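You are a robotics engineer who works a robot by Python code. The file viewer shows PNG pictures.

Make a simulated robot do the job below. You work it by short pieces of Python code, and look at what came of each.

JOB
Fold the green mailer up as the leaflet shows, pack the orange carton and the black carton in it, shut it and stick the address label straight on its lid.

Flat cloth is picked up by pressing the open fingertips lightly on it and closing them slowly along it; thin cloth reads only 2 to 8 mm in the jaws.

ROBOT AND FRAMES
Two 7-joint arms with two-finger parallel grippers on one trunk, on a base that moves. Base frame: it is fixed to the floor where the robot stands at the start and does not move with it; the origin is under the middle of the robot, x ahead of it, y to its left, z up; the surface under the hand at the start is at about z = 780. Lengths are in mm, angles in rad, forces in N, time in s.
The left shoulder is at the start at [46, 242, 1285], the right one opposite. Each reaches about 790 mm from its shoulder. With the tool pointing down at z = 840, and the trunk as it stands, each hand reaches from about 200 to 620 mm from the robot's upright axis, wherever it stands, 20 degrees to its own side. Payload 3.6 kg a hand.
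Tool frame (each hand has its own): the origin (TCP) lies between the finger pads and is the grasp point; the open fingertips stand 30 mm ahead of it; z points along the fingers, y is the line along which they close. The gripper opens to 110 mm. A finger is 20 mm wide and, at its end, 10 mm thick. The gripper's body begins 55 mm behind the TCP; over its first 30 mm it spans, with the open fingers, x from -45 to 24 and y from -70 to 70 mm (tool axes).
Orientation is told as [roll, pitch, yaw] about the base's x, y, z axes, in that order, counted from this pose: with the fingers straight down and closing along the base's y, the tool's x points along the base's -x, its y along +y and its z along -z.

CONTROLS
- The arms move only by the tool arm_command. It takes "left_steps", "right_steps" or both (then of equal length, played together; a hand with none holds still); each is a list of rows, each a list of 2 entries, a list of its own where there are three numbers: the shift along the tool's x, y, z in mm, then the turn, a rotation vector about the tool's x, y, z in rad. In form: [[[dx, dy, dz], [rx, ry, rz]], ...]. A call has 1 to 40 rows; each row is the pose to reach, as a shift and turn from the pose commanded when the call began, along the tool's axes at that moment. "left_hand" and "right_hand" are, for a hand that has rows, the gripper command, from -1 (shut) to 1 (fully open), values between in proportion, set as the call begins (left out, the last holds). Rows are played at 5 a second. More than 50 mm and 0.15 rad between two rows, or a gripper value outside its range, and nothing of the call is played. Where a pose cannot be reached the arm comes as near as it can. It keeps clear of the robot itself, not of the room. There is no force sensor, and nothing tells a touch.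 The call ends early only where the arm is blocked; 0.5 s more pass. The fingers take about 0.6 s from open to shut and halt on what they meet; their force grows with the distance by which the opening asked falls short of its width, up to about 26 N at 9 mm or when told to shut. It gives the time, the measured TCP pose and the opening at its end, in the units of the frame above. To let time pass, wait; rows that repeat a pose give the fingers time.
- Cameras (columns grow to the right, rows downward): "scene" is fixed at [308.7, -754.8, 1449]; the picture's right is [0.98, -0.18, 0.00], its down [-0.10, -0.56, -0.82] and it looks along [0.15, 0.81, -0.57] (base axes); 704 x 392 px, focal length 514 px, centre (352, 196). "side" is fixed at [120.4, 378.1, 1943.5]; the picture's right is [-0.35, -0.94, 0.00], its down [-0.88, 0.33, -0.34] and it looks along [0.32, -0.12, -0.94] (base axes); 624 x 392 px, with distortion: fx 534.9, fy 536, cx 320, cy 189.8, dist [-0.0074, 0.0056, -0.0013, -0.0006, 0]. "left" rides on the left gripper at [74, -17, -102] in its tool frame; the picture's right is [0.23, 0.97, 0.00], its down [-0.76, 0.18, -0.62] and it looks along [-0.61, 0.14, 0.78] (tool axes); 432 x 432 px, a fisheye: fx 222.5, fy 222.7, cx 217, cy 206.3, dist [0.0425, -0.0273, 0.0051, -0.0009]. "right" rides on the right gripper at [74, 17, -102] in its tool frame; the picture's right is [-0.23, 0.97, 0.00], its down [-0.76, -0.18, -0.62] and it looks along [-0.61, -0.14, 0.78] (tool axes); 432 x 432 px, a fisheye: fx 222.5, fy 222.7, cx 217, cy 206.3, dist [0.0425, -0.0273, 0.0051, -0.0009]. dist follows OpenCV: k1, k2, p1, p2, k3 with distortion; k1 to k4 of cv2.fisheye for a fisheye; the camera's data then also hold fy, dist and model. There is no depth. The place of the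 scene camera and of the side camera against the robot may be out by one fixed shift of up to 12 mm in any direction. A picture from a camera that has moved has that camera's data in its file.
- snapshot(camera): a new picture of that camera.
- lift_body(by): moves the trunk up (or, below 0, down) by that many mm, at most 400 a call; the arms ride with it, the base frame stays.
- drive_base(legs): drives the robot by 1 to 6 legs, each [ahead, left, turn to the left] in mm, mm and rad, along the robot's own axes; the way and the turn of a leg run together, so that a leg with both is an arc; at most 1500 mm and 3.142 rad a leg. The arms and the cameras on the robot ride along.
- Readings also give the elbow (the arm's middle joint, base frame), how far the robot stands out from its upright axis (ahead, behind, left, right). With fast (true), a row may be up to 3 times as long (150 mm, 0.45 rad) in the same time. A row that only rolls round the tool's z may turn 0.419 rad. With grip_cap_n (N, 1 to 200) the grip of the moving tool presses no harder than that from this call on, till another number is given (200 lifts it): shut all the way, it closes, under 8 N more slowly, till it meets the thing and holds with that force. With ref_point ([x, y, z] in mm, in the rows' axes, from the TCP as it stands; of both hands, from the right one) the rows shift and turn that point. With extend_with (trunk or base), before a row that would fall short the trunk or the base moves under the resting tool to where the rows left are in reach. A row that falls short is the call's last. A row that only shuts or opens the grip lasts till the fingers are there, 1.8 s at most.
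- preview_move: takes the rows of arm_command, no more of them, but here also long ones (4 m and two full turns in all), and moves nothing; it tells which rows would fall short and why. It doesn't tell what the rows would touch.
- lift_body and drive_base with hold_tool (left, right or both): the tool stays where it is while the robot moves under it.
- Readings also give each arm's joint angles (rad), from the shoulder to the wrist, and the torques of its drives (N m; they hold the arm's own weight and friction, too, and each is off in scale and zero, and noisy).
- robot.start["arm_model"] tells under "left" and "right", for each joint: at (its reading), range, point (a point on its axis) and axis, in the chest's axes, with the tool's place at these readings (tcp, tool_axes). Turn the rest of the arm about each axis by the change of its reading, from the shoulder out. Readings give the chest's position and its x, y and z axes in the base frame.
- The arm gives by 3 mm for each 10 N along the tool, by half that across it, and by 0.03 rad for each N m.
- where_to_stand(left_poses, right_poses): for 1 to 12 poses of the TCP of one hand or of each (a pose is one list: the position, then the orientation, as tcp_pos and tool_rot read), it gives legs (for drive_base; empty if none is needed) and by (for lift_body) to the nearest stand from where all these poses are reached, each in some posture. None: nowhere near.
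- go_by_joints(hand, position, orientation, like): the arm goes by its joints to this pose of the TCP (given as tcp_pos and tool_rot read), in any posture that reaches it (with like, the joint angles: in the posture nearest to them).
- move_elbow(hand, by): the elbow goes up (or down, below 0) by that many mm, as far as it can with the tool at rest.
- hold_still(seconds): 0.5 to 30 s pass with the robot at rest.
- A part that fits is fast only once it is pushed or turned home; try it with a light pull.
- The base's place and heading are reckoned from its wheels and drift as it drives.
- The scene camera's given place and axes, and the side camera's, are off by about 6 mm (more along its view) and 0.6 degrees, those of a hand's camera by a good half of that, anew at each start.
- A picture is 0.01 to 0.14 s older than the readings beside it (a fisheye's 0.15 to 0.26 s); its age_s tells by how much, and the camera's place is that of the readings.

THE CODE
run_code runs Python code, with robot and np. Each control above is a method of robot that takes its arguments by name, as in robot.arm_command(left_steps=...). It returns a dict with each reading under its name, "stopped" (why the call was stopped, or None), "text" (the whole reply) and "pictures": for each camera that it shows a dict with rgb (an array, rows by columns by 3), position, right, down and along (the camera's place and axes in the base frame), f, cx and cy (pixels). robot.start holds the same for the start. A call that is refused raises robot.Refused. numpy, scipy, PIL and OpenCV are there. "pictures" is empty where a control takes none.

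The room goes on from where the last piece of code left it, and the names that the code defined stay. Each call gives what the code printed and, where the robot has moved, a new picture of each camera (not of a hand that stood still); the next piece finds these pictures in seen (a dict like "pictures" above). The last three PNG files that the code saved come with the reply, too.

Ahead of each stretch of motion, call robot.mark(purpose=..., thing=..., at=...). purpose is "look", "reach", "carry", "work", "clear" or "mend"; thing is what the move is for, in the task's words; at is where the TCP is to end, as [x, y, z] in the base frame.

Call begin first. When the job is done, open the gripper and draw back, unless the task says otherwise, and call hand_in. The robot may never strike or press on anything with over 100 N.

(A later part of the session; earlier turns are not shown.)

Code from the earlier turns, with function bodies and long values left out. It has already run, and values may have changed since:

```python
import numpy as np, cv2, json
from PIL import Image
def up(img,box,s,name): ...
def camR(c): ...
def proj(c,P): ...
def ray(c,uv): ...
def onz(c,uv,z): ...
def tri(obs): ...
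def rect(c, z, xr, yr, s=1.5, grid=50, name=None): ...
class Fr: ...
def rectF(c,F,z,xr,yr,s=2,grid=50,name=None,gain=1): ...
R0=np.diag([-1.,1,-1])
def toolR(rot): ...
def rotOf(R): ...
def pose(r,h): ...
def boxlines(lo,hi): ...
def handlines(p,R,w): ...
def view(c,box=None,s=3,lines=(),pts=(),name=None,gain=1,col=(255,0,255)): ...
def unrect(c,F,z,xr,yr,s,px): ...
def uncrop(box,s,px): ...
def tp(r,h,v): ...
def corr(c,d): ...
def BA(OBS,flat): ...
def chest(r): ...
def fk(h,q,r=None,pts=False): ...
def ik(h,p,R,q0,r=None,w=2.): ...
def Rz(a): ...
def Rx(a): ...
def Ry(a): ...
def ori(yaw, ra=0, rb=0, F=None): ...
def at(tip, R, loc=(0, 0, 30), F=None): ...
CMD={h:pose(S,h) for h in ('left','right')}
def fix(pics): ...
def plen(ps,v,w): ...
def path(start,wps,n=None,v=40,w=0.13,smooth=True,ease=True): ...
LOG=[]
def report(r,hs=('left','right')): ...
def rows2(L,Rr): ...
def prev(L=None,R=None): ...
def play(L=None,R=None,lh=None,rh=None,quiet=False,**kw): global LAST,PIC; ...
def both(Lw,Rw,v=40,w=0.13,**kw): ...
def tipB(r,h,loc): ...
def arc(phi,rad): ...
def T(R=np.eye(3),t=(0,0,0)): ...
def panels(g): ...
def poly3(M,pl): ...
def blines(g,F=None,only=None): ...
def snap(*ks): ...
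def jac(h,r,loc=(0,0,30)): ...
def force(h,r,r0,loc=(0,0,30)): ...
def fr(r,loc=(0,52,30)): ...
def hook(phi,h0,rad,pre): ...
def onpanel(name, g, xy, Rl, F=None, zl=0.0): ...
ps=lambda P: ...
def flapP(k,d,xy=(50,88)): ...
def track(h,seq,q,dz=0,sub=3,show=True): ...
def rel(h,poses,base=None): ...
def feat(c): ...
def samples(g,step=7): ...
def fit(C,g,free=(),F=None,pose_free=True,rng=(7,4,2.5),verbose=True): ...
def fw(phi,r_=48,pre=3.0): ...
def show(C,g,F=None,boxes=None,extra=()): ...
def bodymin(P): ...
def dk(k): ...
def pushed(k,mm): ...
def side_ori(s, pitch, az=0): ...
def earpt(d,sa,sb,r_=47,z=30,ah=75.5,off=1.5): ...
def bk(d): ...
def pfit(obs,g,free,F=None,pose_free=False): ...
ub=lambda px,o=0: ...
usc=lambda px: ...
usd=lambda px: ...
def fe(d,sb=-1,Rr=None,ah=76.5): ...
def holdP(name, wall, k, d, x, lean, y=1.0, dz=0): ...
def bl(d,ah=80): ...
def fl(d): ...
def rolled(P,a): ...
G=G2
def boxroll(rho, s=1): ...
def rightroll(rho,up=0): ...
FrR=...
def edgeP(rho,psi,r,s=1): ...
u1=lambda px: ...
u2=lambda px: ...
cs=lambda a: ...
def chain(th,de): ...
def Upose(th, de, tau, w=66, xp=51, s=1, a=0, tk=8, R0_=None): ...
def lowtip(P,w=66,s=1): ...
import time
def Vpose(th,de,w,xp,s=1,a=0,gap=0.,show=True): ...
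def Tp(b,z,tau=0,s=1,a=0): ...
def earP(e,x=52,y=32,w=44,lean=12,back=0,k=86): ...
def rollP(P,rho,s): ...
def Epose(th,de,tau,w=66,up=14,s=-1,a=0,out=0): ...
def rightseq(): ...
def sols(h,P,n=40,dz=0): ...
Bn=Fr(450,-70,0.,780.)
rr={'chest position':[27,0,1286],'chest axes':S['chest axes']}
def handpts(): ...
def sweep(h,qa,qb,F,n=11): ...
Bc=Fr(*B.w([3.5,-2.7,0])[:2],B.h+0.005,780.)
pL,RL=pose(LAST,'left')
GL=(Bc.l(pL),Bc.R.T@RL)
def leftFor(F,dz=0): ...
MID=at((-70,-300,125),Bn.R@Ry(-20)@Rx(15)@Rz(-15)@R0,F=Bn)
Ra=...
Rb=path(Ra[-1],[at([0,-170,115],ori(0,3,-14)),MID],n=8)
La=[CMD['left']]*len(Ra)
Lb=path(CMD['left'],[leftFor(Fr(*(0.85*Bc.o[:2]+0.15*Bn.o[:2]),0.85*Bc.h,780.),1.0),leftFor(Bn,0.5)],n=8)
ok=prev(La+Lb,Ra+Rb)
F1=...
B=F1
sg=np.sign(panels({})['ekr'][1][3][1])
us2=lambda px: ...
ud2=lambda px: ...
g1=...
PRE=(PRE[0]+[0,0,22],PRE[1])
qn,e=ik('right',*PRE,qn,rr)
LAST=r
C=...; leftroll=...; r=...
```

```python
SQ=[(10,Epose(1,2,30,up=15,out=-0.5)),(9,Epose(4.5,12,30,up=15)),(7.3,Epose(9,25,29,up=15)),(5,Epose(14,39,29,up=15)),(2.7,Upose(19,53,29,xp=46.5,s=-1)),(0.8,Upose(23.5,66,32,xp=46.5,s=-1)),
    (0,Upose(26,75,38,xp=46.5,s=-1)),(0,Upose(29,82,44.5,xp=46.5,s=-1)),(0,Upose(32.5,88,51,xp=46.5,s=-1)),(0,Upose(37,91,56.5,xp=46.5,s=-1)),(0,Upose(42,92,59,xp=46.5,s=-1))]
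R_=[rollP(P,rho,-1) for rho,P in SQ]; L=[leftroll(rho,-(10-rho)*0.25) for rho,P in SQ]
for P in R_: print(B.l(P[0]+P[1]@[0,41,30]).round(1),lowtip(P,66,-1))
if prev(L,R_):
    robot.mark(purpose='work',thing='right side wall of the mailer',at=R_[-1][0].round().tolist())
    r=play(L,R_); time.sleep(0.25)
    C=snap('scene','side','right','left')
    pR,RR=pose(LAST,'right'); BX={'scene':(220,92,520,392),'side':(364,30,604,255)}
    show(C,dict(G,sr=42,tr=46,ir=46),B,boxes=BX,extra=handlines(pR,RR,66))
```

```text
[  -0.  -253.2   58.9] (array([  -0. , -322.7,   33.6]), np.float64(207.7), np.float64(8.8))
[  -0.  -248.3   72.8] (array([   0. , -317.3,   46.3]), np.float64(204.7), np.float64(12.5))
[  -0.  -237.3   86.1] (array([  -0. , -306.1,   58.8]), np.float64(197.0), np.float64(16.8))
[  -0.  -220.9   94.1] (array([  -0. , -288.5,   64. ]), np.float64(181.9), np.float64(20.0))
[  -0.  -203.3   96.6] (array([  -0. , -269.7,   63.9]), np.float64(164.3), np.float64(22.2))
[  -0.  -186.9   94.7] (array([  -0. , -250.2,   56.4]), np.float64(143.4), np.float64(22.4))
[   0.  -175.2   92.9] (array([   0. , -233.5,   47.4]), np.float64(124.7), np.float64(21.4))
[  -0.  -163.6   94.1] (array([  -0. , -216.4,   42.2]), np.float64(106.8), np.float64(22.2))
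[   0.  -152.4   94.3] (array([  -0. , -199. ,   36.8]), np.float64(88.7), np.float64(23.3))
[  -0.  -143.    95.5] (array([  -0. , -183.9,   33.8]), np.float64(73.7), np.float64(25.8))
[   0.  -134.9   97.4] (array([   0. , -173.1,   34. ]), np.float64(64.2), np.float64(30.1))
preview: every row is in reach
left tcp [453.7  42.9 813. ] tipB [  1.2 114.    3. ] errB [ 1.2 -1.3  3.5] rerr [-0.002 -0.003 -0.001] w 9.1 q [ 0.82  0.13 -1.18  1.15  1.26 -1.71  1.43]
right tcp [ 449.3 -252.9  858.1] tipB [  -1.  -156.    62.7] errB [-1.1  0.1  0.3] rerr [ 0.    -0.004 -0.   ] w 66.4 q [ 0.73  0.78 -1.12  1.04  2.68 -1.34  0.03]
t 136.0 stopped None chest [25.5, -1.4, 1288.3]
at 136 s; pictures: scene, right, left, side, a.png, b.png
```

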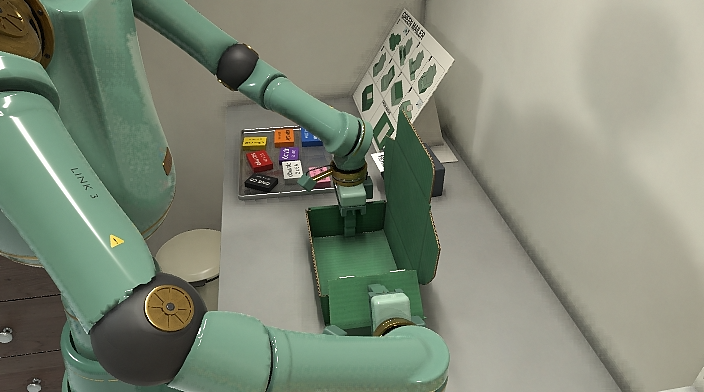

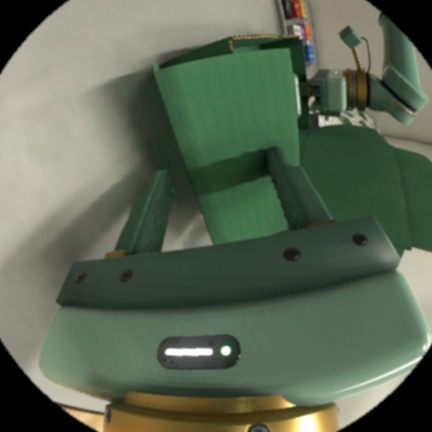

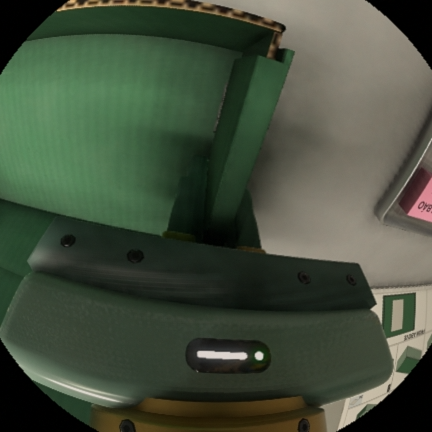

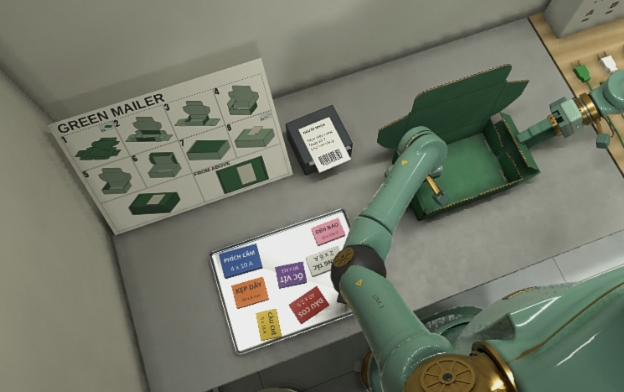

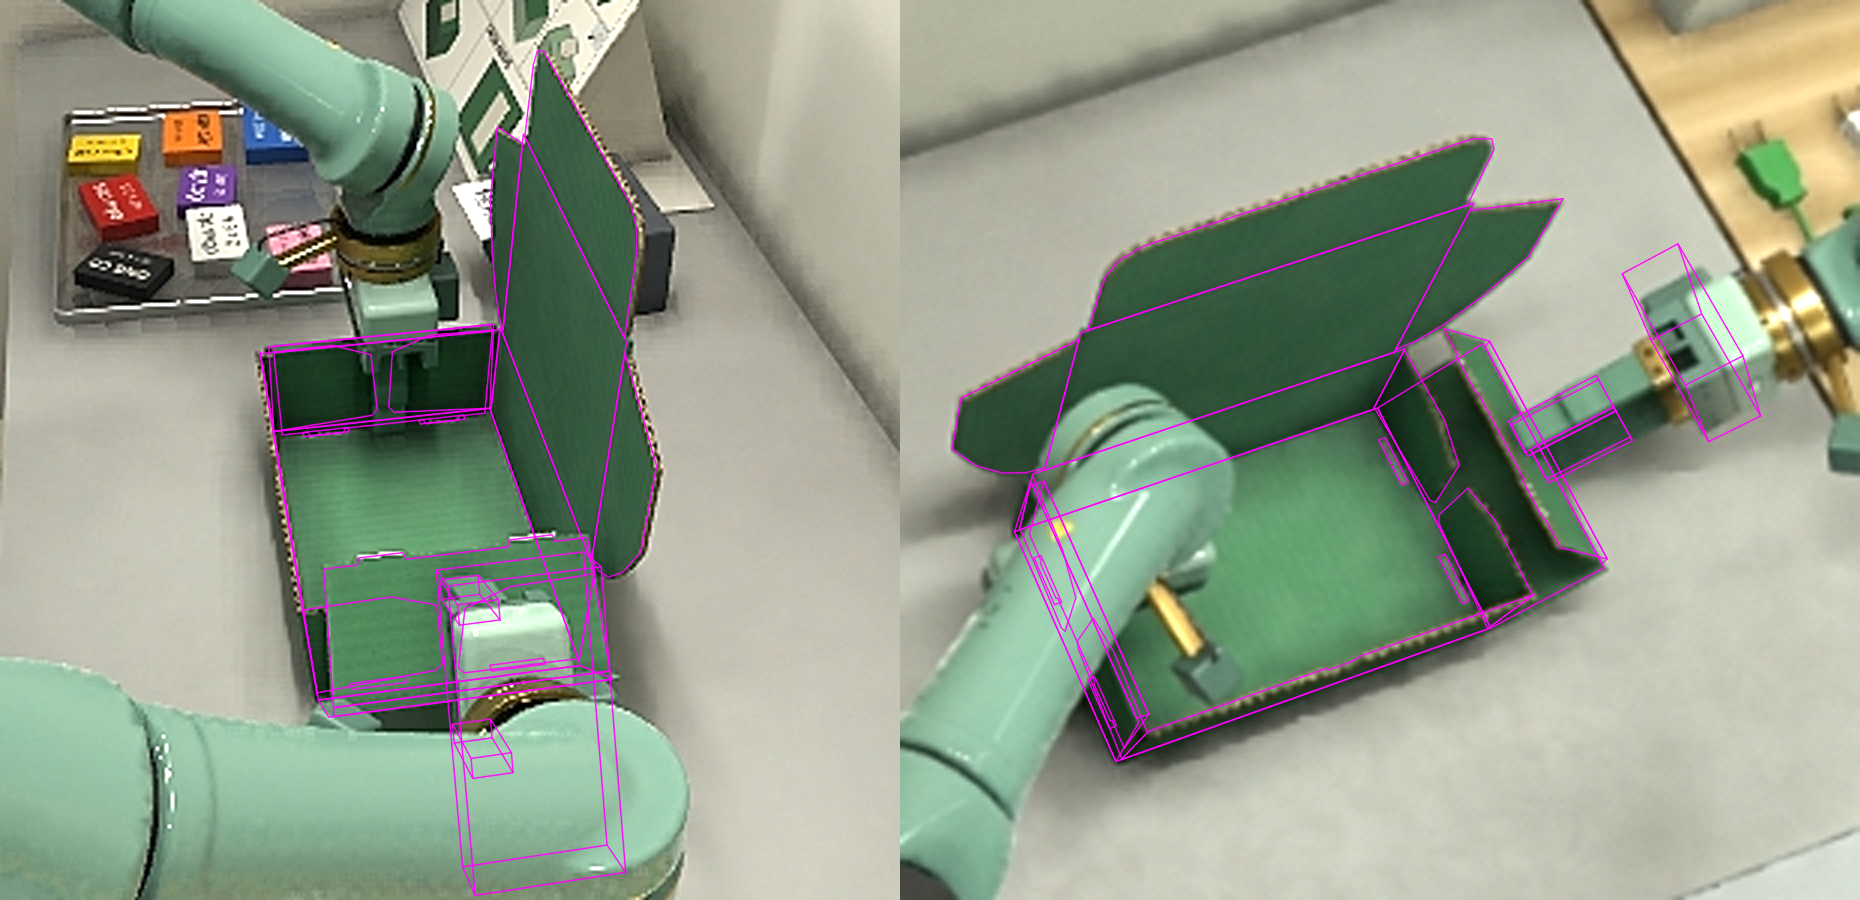

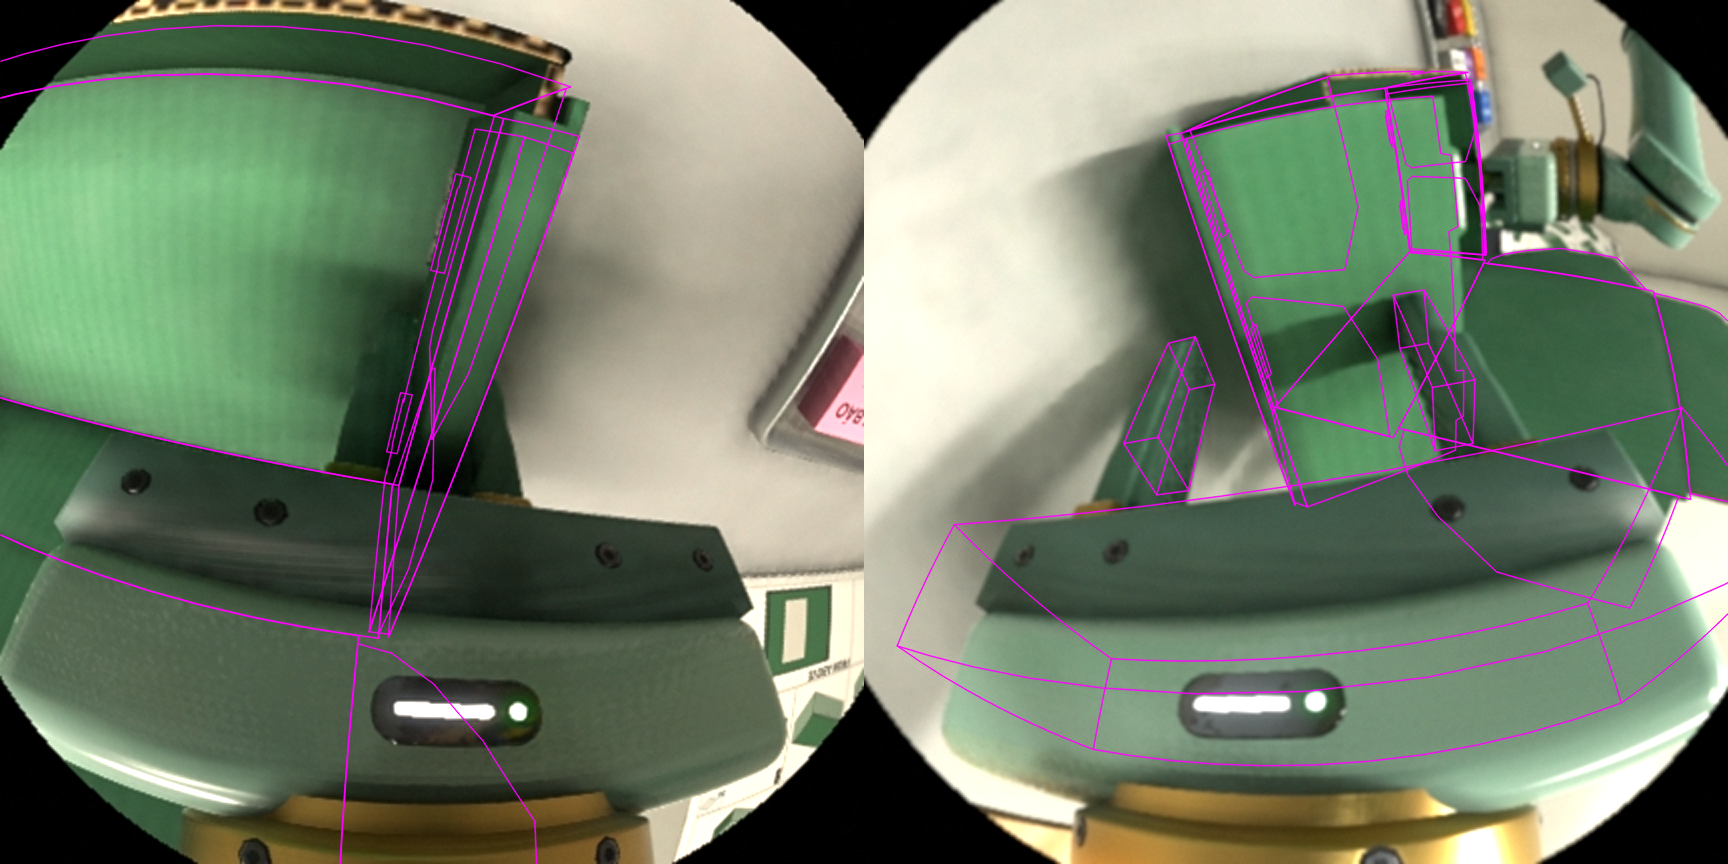

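```python
W1=[Upose(48,88,60,56,45,s=-1),Vpose(58,84,56,45,s=-1),Vpose(72,82,56,45,s=-1),Vpose(84,82,56,45.5,s=-1),Upose(88,93,18,56,46.5,s=-1),Upose(88,110,6,56,49.5,s=-1)]
R_=path(CMD['right'],W1,v=16,w=0.11); print(len(R_))
if prev(None,R_):
    robot.mark(purpose='work',thing='right side wall of the mailer',at=R_[-1][0].round().tolist())
    r=play(None,R_,rh=56); time.sleep(0.2)
    C=snap('scene','side','right','left')
    pR,RR=pose(LAST,'right')
    show(C,dict(G,sr=88,tr=55,ir=55),B,boxes=BX,extra=handlines(pR,RR,56))
```

```text
(58, 84, 56, 45) U [119.2  97.6] Lf [149.2  50.3] r 57.9 tau 57.6 n 50.5
(72, 82, 56, 45) U [96.8 96.6] Lf [136.8  57.4] r 58.9 tau 44.3 n 50.2
(84, 82, 56, 45.5) U [77.  90.3] Lf [125.   61.3] r 60.0 tau 31.2 n 50.7
11
preview: every row is in reach
left tcp [453.7  43.1 813. ] tipB [  1.3 114.1   3. ] errB [ 1.1 -1.1  3.5] rerr [-0.004 -0.004 -0.003] w 9.2 q [ 0.82  0.13 -1.18  1.16  1.26 -1.71  1.44]
right tcp [ 450.3 -169.8  871.2] tipB [ -0.6 -95.4  61.4] errB [-0.7 -0.7  1.5] rerr [ 0.003 -0.004 -0.001] w 56.6 q [ 1.15  0.63 -1.6   1.57  1.61 -1.38  1.38]
t 138.5 stopped None chest [25.5, -1.1, 1287.9]
at 139 s; pictures: scene, right, side, a.png, b.png
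```

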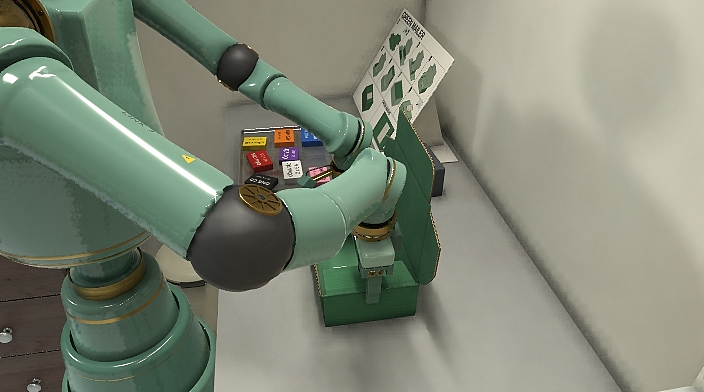

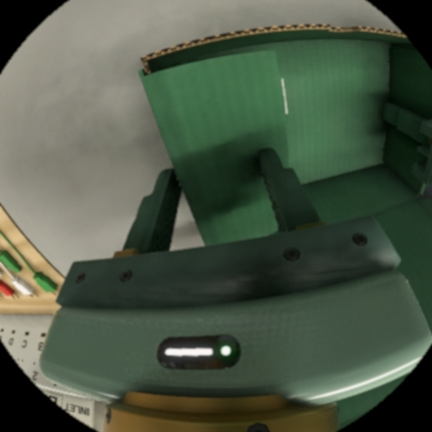

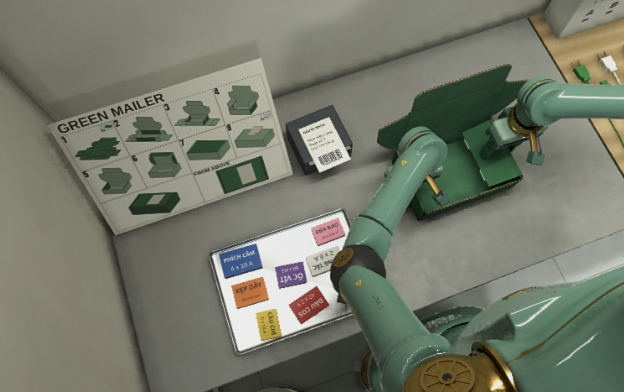

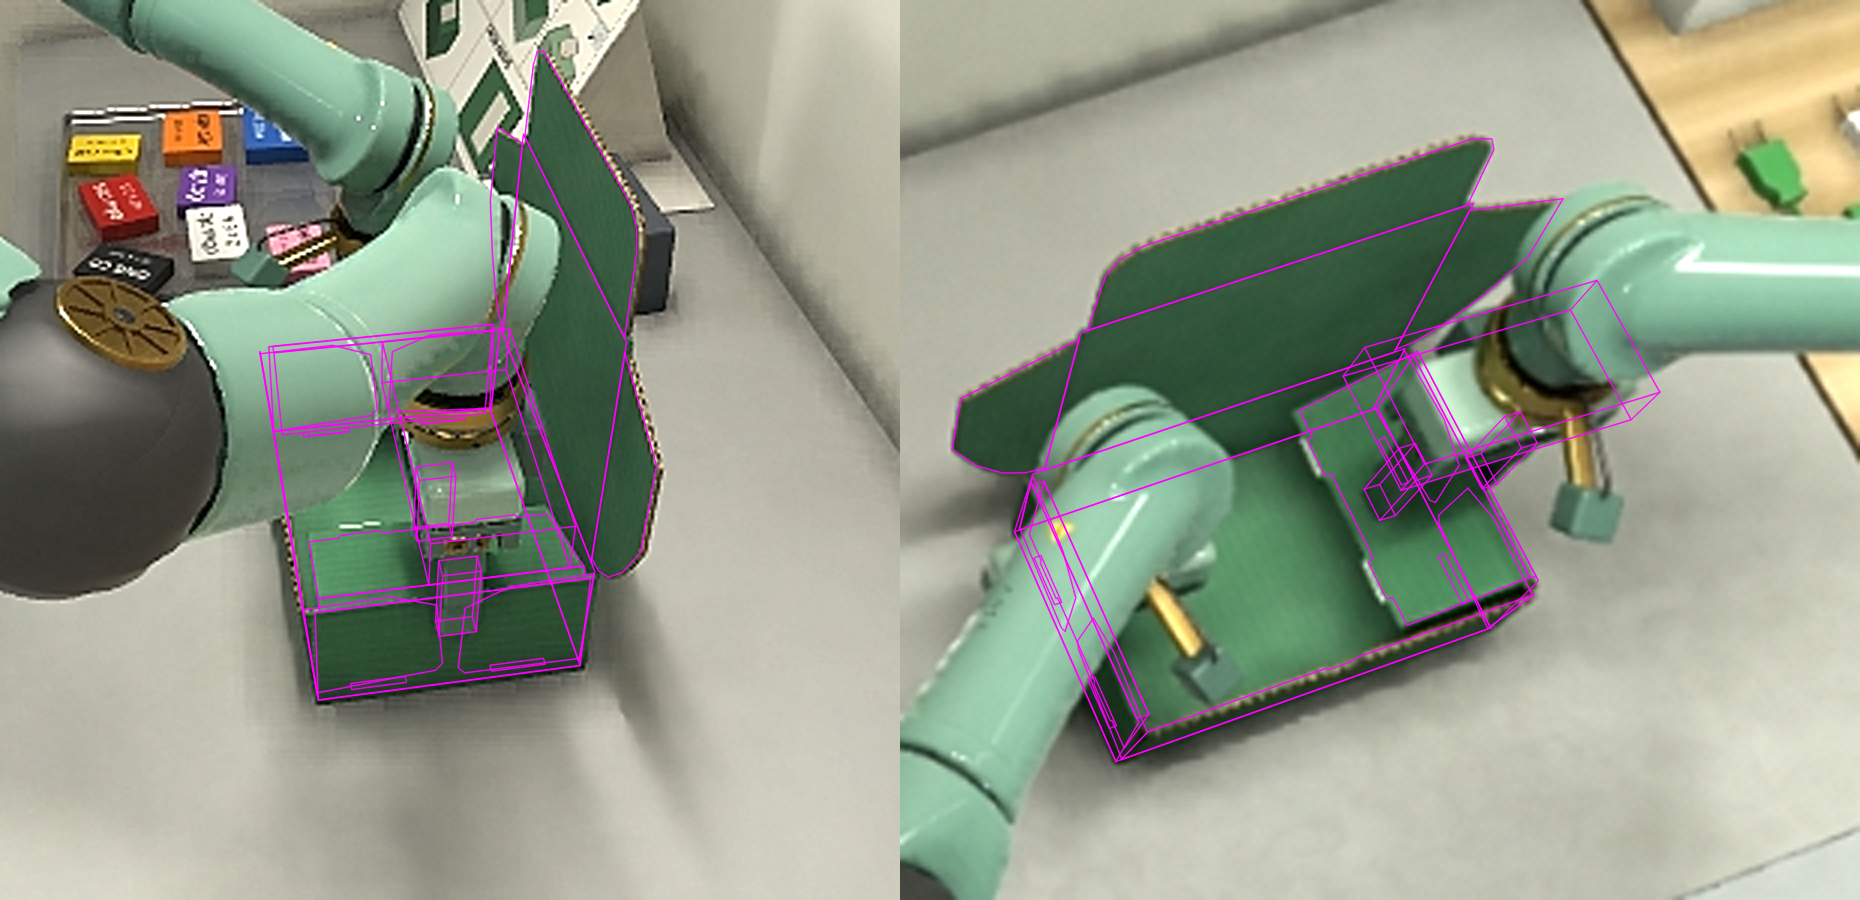

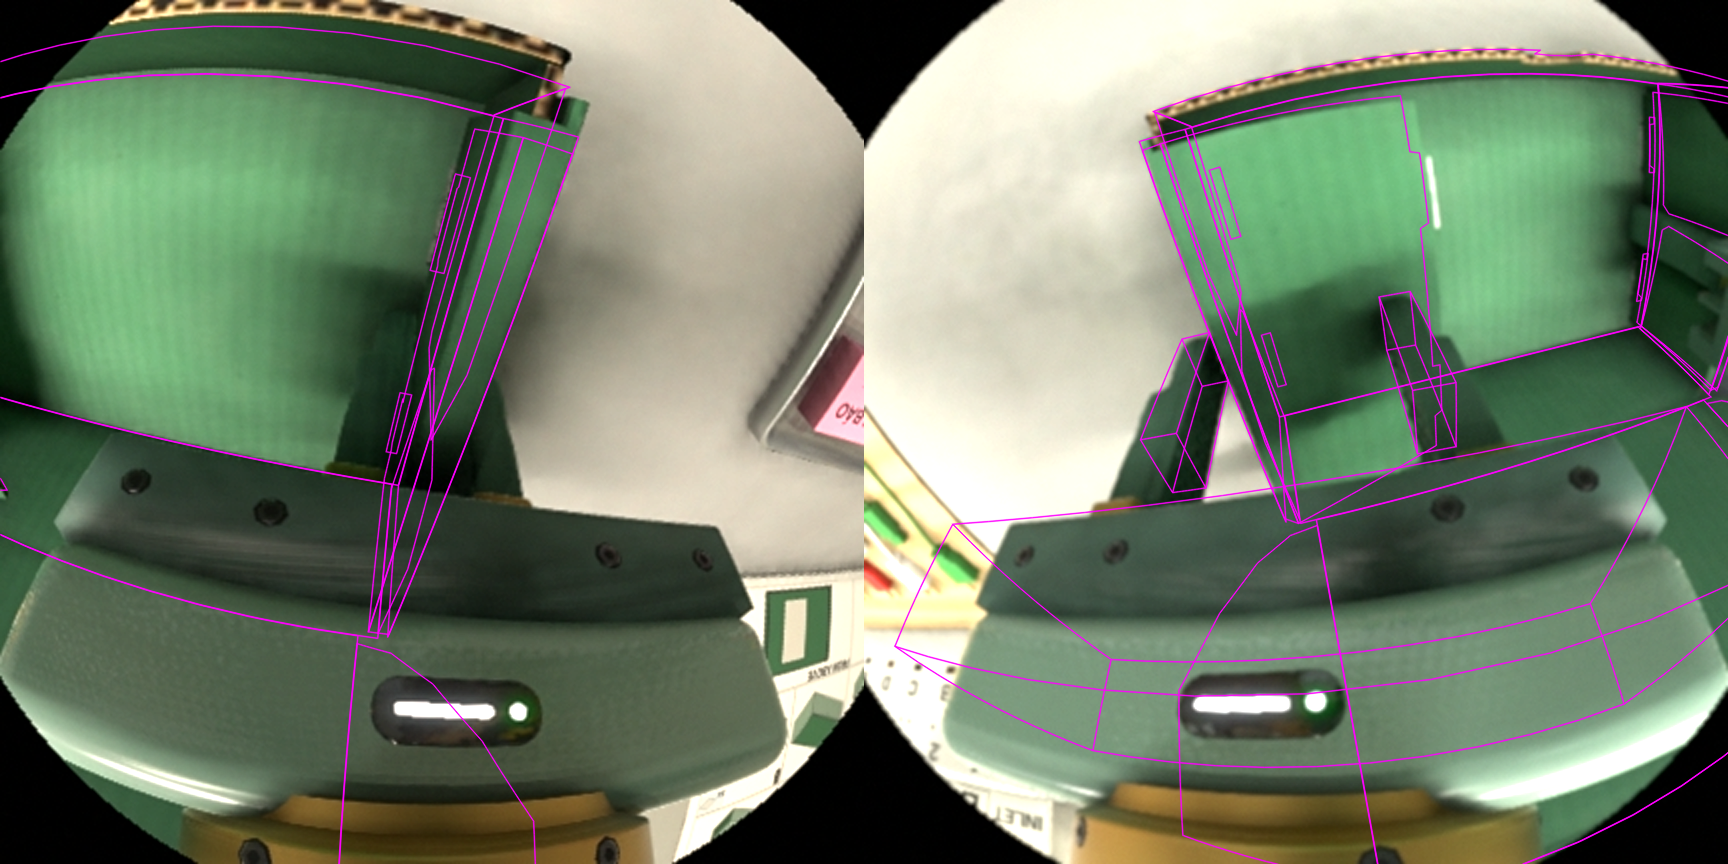

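```python
Tr=lambda b,z,tau=0:Tp(b,z,tau,s=-1,a=0.5)
robot.mark(purpose='work',thing='right inner wall of the mailer',at=Tr(114.5,15)[0].round().tolist())
r=play(None,[Tr(99.5,53,4),Tr(100.5,44,2),Tr(102,34,0)],rh=42,quiet=True)
r=play(None,[Tr(106.5,27),Tr(107,19),Tr(108,14)],rh=30)
r=play(None,[Tr(113.5,14.5,1.5),Tr(115,15,2),Tr(115,14.5,0.5)],rh=0)
time.sleep(0.2)
C=snap('scene','right')
a=view(C['right'],(122,20,282,220),5,gain=2.2); b=view(C['scene'],(310,240,430,340),8,gain=1.8)
Image.fromarray(np.hstack([a,cv2.copyMakeBorder(b,0,200,0,0,0)])).save('a.png')
```

```text
left tcp [453.7  42.9 813. ] tipB [  1.2 113.9   3. ] errB [ 1.2 -1.3  3.5] rerr [-0.002 -0.002 -0.002] w 9.1 q [ 0.82  0.13 -1.18  1.16  1.26 -1.71  1.44]
right tcp [ 450.7 -178.3  824.3] tipB [  -0.4 -107.    14.3] errB [-0.7  0.9  0.3] rerr [0.003 0.004 0.001] w 30.0 q [ 1.1   0.55 -1.64  1.42  1.53 -1.38  1.38]
t 140.6 stopped None chest [25.6, -0.9, 1287.8]
left tcp [454.1  41.1 813.2] tipB [  1.6 112.2   3.2] errB [ 1.6 -3.1  3.7] rerr [-0.002 -0.003 -0.002] w 9.1 q [ 0.82  0.13 -1.18  1.15  1.26 -1.71  1.44]
right tcp [ 450.3 -188.5  824.9] tipB [  -0.5 -117.1   14.9] errB [-1.1 -2.   0.4] rerr [-0.002 -0.002  0.003] w 9.0 q [ 1.1   0.58 -1.64  1.44  1.53 -1.37  1.35]
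t 141.5 stopped None chest [25.3, -1.3, 1287.8]
at 142 s; pictures: scene, right, side, a.png
```

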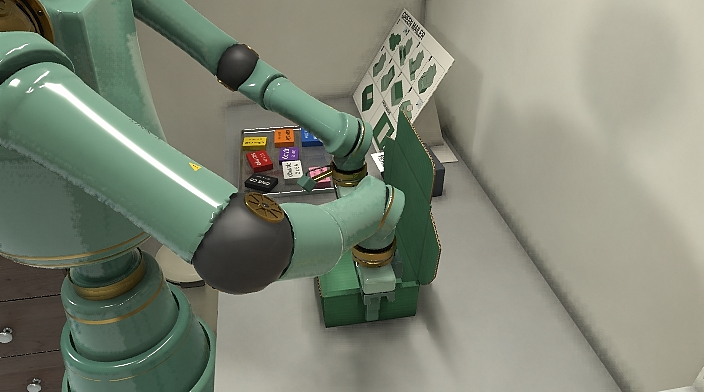

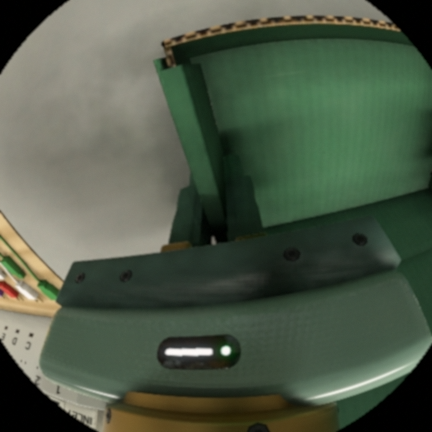

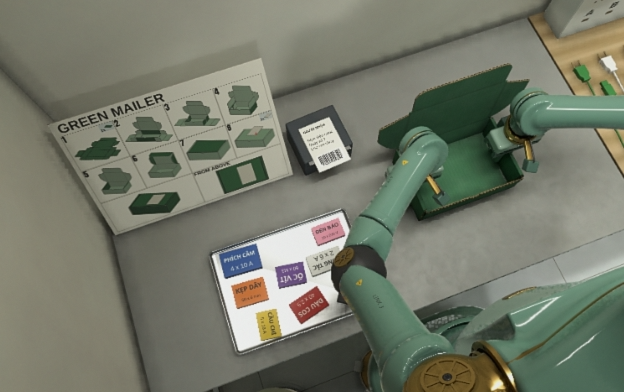

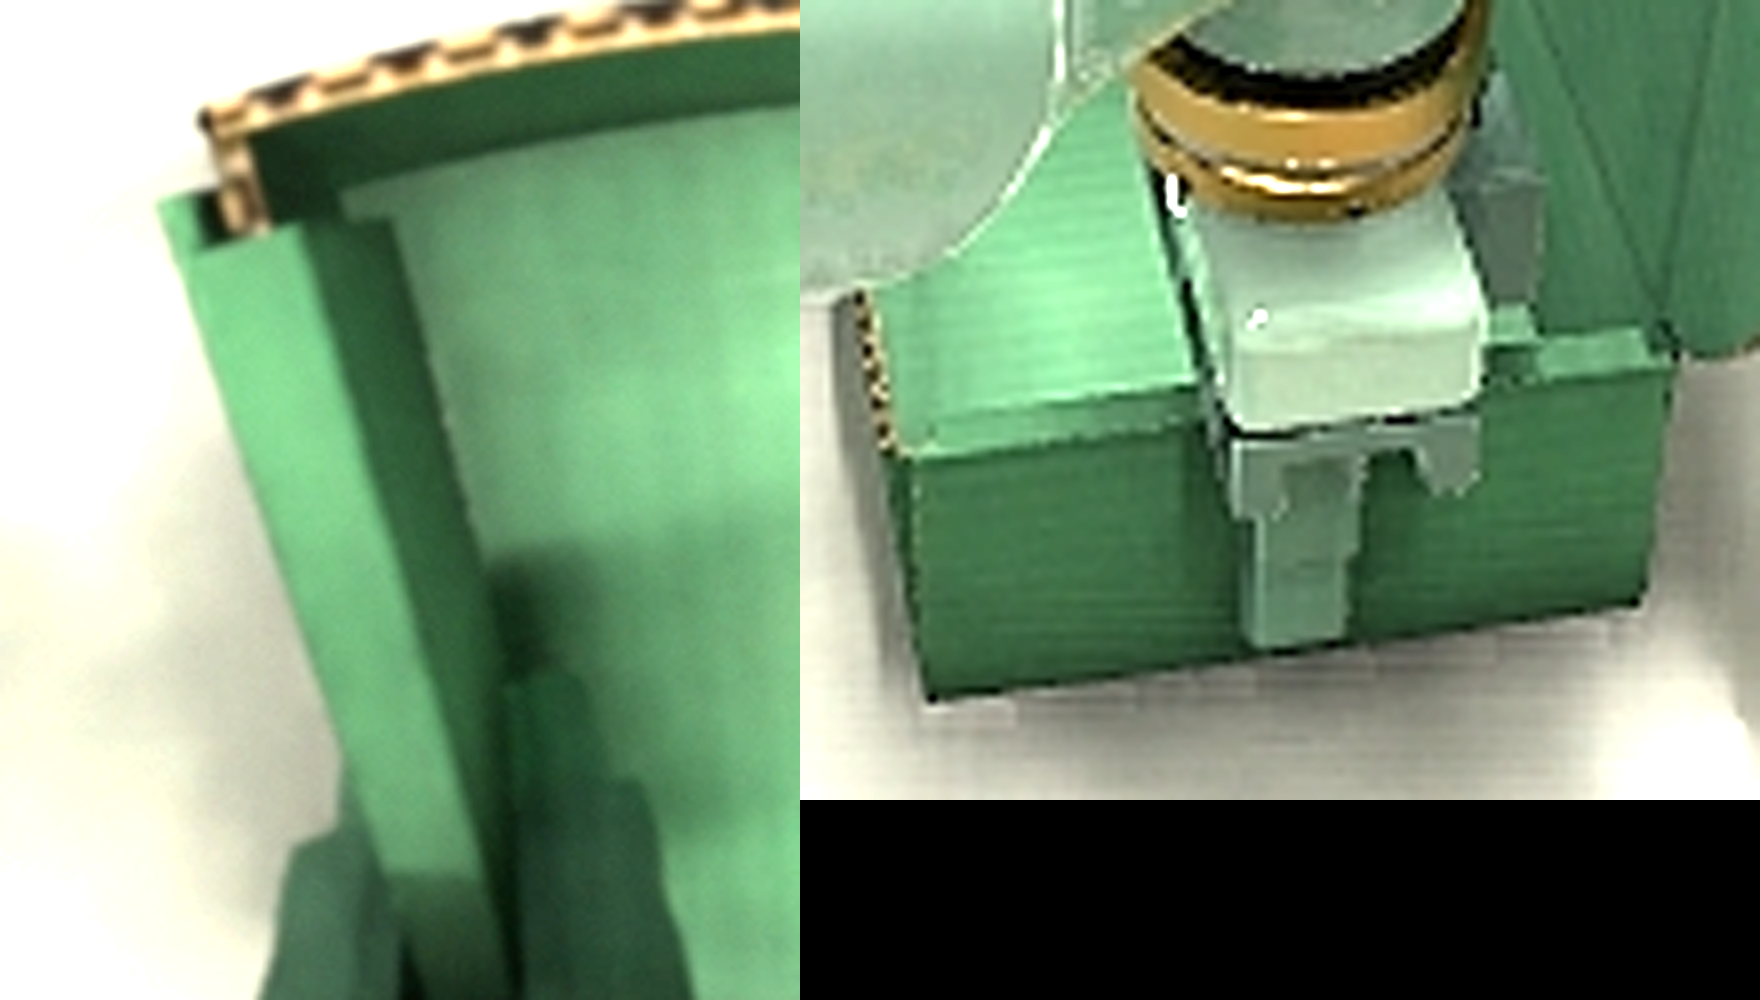

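```python
robot.mark(purpose='work',thing='tabs of the right inner wall',at=Tr(116,4)[0].round().tolist())
r=play(None,[Tr(116.5,10),Tr(116.5,4),Tr(116.5,1)],rh=0,grip_cap_n=7)
bl=tipB(LAST,'left',(0,0,30))[1]; br=tipB(LAST,'right',(0,0,30))[1]; print(bl,br)
B=Fr(*B.w([0,(bl+br)/2,0])[:2],B.h,780.); HW=(bl-br)/2; print('half width',HW)
G.update(sr=90,tr=90,ir=90,ekr=90,efr=90,efl=90,ekl=90)
WP=26
def topP(z,s,inw=0): return at([0,s*(HW-inw),z],ori(0))
# unload, then rise open
r=play([(CMD['left'][0]+[0,-1.5,5],CMD['left'][1])],[(CMD['right'][0]+[0,0,4],CMD['right'][1])],quiet=True)
L=[topP(z,1,i) for z,i in ((14,-1),(45,-1),(76,0),(86,12),(82,20))]; R_=[topP(z,-1,i) for z,i in ((14,0),(45,0),(76,1),(86,12),(82,20))]
robot.mark(purpose='reach',thing='tops of the inner walls',at=L[-1][0].round().tolist())
r=play(L,R_,lh=WP,rh=WP,grip_cap_n=200); time.sleep(0.2)
C=snap('scene','side','right','left')
show(C,G,B,boxes=BX)
Image.fromarray(np.hstack([view(C['left'],(140,60,320,260),5,gain=2),view(C['right'],(110,60,290,260),5,gain=2)])).save('c.png')
```

```text
left tcp [454.1  41.2 813.2] tipB [  1.6 112.3   3.2] errB [ 1.6 -3.   3.7] rerr [-0.002 -0.003 -0.002] w 9.1 q [ 0.82  0.13 -1.18  1.15  1.26 -1.71  1.44]
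right tcp [ 451.5 -189.4  814.7] tipB [   0.6 -118.3    4.7] errB [ 0.1 -1.7  3.7] rerr [-0.005  0.001  0.004] w 9.7 q [ 1.08  0.56 -1.64  1.4   1.51 -1.36  1.34]
t 142.5 stopped None chest [24.4, -0.6, 1288.5]
112.25 -118.33
half width 115.28999999999999
left tcp [453.3  20.8 891.1] tipB [ 0.6 94.9 81.1] errB [ 0.8 -0.2 -0.9] rerr [-0.007  0.007 -0.001] w 26.3 q [ 0.9   0.13 -1.15  1.34  1.46 -2.    1.67]
right tcp [ 450.8 -169.   890.3] tipB [ -0.2 -94.8  80.3] errB [-0.2  0.5 -1.7] rerr [-0.002  0.    -0.001] w 26.8 q [ 1.22  0.6  -1.63  1.6   1.65 -1.54  1.52]
t 145.3 stopped None chest [25.8, -1.4, 1287.3]
at 145 s; pictures: scene, right, left, side, a.png, b.png, c.png
```

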